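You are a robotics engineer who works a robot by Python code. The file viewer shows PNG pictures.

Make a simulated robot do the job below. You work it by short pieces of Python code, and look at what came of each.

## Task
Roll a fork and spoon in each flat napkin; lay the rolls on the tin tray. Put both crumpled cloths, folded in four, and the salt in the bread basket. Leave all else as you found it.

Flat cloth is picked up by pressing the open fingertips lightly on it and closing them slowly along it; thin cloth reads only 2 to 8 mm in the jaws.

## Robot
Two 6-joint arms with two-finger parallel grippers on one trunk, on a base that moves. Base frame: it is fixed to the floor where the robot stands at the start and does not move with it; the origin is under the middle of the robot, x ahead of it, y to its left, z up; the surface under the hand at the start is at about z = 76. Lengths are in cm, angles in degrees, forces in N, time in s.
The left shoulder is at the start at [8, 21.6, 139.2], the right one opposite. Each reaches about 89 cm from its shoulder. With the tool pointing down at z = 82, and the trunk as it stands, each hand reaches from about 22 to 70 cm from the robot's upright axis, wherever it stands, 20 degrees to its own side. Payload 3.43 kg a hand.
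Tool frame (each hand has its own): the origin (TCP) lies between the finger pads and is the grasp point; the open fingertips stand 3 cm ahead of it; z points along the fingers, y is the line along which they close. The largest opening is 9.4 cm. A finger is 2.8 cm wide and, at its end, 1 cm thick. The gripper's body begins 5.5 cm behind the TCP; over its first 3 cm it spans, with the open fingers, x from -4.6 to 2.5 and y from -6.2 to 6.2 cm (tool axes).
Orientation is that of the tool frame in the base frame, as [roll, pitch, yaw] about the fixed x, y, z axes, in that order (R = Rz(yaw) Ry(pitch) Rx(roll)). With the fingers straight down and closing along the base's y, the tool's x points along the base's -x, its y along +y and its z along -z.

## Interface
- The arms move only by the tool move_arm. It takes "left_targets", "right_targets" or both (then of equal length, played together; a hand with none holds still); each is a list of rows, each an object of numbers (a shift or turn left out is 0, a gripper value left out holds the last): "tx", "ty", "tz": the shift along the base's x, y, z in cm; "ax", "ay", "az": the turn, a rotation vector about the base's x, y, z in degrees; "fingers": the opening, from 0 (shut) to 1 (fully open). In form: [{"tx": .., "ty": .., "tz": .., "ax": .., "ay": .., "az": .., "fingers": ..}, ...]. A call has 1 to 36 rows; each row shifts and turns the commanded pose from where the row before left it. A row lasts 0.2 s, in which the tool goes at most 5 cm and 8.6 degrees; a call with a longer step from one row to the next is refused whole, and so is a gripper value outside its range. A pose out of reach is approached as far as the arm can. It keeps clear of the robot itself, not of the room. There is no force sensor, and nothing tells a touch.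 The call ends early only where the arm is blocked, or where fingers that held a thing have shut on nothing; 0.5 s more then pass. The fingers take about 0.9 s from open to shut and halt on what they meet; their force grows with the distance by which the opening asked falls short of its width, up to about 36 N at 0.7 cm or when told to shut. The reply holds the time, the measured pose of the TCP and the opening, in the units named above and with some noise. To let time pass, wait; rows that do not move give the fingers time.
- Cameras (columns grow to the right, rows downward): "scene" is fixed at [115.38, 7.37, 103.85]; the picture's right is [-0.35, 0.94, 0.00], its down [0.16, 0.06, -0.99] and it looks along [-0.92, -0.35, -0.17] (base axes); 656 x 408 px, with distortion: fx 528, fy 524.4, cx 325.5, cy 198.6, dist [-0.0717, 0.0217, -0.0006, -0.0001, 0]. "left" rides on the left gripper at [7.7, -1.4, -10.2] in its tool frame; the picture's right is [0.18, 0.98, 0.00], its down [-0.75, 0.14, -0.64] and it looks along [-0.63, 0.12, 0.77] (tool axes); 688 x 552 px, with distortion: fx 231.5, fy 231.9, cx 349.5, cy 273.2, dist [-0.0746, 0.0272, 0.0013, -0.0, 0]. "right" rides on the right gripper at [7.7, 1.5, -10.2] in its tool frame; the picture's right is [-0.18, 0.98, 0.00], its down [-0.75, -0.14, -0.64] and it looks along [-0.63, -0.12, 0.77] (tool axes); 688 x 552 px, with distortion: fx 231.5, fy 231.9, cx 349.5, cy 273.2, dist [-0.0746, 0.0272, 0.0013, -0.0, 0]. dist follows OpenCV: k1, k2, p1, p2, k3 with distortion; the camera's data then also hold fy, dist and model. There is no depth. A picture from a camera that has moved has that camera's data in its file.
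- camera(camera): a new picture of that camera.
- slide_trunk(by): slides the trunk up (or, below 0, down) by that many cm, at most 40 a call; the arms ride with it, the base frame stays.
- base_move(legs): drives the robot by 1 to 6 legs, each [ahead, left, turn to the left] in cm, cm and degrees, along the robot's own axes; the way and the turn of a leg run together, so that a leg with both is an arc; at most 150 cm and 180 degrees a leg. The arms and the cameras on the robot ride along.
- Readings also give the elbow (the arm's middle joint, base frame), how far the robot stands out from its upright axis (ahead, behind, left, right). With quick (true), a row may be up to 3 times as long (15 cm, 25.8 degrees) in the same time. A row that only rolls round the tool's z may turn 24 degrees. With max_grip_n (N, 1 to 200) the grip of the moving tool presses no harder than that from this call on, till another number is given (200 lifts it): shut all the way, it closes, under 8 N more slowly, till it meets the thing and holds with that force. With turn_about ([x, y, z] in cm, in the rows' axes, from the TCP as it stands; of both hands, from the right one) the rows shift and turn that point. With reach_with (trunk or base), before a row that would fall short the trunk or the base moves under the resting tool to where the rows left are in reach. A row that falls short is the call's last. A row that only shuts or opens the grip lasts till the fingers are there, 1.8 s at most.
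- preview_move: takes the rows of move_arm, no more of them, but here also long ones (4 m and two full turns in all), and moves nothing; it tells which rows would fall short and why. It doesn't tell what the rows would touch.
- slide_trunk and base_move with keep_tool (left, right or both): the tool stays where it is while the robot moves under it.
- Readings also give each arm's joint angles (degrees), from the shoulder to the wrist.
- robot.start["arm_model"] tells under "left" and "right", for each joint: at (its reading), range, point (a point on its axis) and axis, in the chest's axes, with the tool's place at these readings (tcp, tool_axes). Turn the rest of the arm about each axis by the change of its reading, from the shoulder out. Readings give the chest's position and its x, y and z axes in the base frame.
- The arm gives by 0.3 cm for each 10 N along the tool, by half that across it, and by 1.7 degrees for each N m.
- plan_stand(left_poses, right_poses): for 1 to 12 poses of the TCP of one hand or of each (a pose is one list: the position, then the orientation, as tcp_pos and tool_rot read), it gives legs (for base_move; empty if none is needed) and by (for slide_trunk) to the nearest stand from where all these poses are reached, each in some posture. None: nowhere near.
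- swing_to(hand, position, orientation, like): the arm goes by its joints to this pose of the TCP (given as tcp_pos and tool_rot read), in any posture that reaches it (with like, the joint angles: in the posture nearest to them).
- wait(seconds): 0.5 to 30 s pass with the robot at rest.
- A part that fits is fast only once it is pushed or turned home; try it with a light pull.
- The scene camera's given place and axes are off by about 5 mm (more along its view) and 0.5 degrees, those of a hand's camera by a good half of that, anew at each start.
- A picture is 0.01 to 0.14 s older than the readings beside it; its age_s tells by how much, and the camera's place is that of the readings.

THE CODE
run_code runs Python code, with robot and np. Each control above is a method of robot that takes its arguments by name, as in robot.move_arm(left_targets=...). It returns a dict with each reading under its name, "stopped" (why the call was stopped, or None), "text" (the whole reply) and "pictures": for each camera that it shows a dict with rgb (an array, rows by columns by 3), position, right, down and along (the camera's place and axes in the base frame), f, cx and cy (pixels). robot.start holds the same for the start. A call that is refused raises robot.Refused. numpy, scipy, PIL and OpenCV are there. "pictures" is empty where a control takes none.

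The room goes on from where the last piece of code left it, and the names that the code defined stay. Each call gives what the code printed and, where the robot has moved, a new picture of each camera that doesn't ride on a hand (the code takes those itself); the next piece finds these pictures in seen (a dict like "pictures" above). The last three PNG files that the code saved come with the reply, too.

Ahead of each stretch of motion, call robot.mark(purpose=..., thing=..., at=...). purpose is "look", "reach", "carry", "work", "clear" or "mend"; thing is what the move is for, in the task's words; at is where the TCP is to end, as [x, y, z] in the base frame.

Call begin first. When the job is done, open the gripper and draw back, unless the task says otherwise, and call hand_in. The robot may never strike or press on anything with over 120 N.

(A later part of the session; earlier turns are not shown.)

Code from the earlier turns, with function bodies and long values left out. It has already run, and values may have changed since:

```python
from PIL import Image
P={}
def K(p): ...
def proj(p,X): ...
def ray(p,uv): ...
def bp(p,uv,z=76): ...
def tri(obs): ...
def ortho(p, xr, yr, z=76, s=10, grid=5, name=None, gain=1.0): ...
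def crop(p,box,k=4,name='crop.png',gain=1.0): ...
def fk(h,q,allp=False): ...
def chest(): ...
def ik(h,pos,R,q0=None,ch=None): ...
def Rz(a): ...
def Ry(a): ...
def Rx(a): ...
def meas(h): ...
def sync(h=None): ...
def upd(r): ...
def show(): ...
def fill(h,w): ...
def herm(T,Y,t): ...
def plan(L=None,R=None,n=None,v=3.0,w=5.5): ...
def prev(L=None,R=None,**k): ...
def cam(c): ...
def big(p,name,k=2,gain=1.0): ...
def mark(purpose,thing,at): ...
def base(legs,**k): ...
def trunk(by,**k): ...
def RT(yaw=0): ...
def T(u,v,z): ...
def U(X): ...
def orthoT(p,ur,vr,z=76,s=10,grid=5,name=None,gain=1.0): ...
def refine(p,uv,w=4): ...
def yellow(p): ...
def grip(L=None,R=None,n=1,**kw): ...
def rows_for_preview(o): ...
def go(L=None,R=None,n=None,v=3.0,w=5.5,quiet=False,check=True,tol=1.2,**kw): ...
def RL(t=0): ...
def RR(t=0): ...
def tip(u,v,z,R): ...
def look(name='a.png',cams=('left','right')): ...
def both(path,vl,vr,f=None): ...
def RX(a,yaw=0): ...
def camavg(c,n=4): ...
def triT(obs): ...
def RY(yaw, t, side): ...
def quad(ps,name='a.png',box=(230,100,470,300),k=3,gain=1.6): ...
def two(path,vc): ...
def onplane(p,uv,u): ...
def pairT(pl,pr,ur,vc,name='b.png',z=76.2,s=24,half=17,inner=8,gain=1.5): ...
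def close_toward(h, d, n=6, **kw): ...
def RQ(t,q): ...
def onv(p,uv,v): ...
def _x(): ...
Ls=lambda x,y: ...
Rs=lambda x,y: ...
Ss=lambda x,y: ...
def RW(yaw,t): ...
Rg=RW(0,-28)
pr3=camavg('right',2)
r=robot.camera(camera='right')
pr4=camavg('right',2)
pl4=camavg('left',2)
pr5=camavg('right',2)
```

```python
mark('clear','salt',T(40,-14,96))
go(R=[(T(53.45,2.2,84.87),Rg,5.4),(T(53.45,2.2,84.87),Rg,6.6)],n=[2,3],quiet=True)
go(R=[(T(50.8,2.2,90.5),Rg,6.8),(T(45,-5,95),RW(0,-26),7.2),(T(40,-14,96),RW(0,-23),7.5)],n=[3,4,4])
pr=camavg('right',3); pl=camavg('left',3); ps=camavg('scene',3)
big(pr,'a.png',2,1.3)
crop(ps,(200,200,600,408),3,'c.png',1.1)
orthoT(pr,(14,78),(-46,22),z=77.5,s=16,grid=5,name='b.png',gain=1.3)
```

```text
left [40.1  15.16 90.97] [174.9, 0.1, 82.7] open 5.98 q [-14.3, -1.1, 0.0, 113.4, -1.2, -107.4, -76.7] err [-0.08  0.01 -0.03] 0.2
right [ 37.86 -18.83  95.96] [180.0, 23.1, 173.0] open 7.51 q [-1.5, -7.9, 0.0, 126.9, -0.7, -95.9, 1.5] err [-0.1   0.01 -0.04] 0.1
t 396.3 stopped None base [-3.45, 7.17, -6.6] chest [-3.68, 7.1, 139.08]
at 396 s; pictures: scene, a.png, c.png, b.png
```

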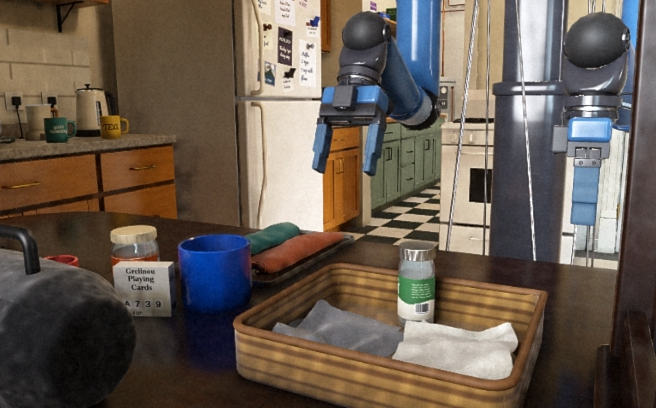

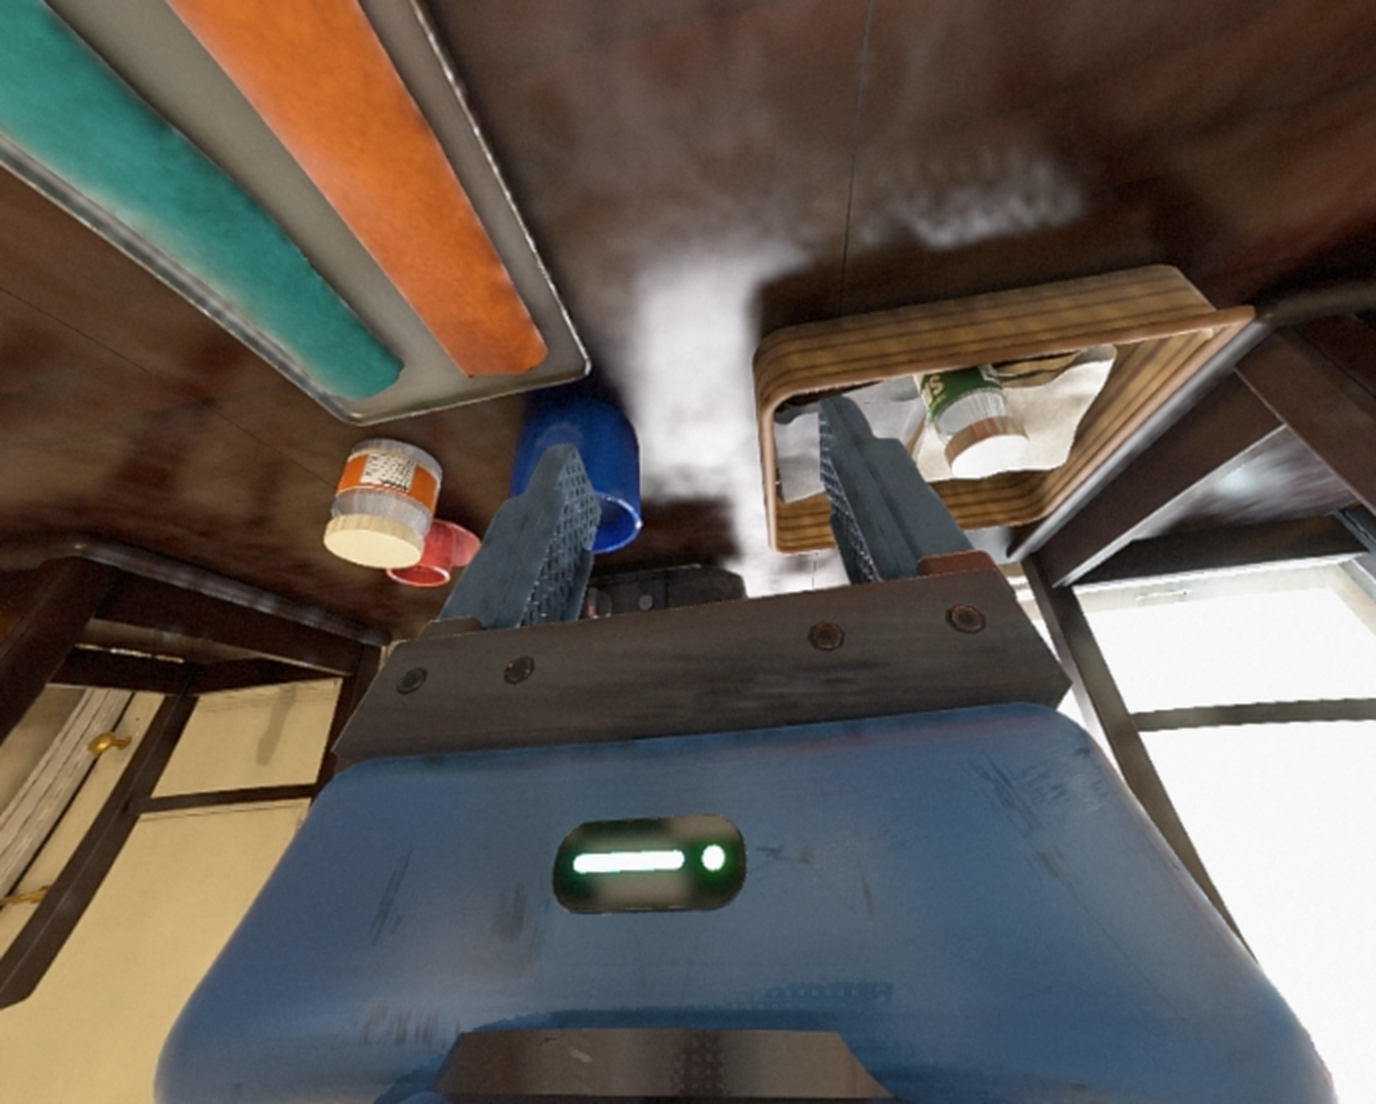

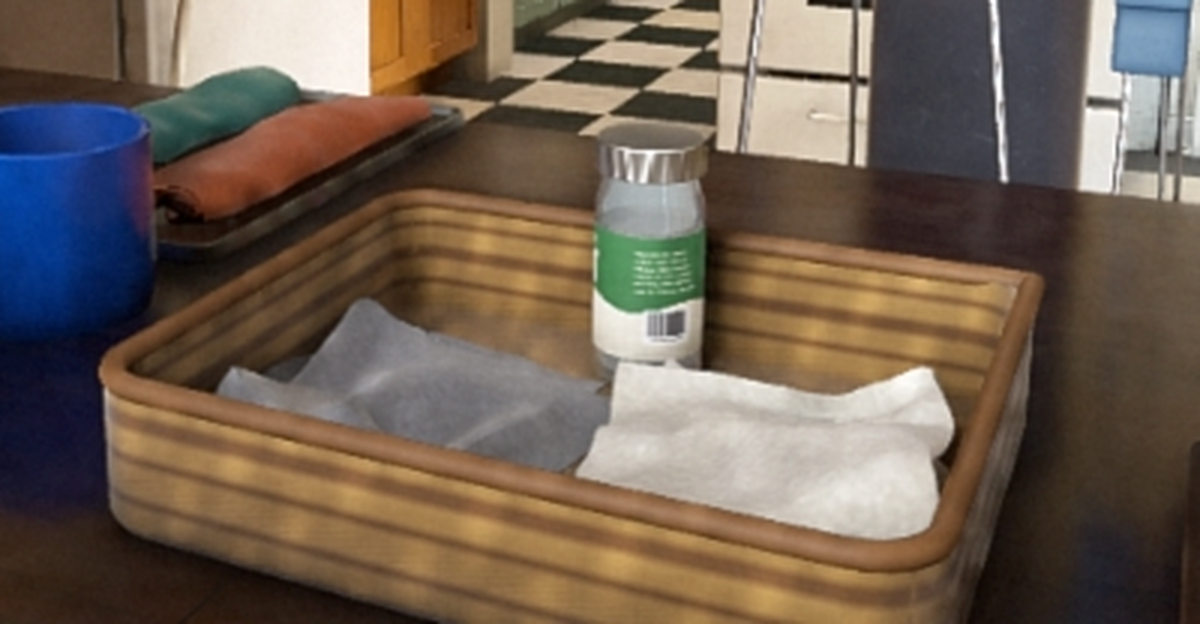

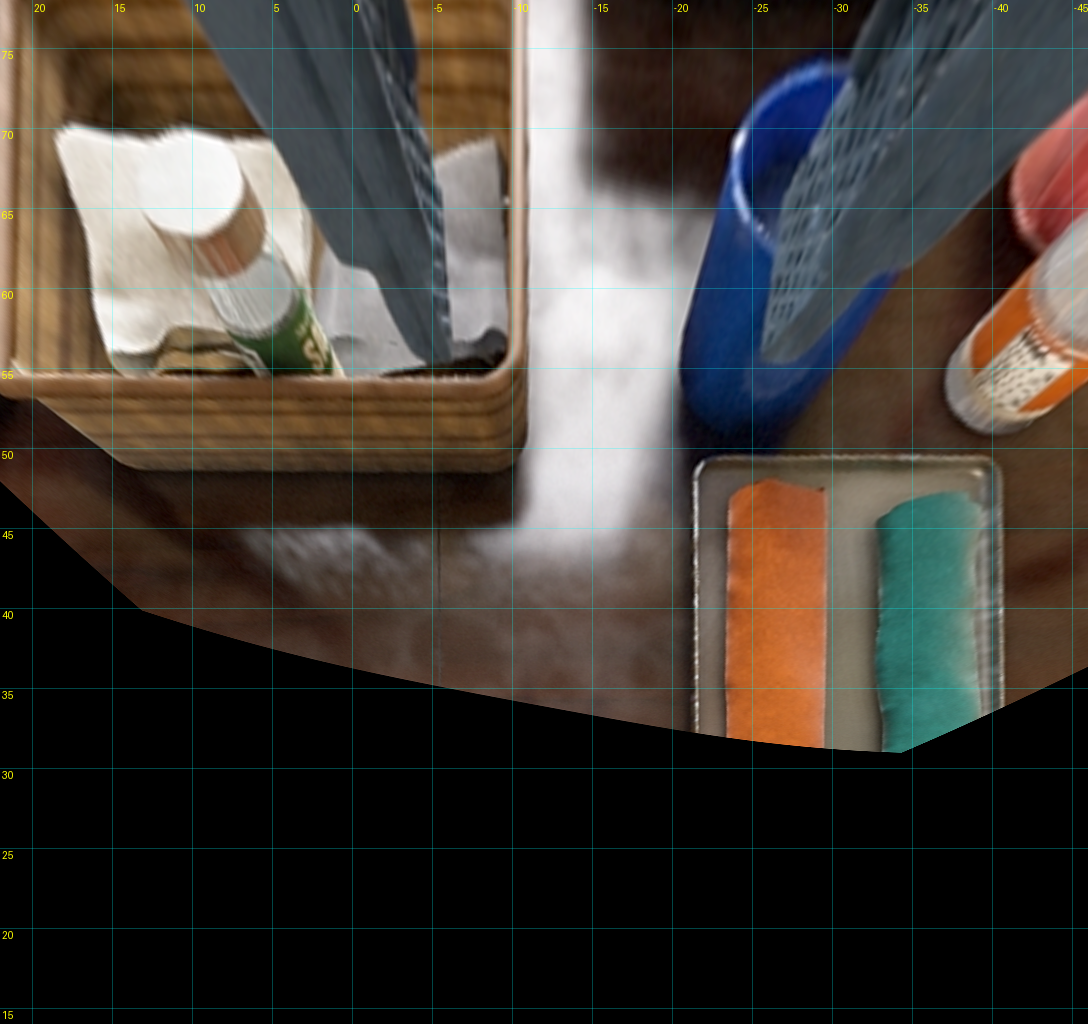

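```python
s0=P['scene'] if 'scene' in P else robot.start['pictures']['scene']
try: s0=robot.start['pictures']['scene']
except Exception as e: print(e)
a=np.array(crop(s0,(0,180,656,408),2,'a.png',1.2)); b=np.array(crop(ps,(0,180,656,408),2,'a.png',1.2))
Image.fromarray(np.vstack([a,b])).save('a.png')
print('salt lid',onplane(ps,(418,245),53.45), 'foot', onplane(ps,(416.5,322),53.45))
```

```text
salt lid [53.4  2.8 87.3] foot [53.4  2.9 77.3]
at 396 s; pictures: a.png
```

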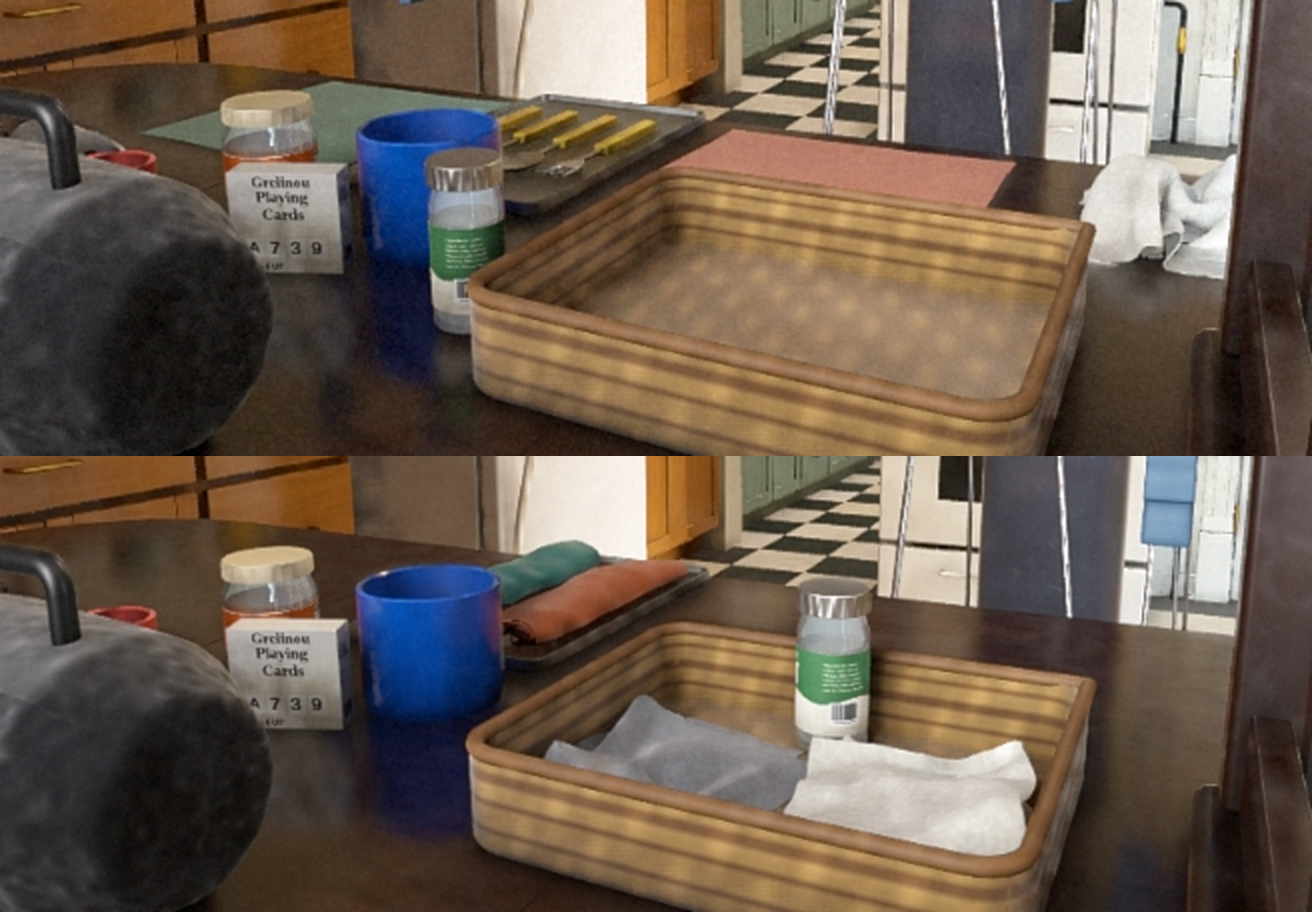

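Request:
hand_in()

```text
Handed in.
```

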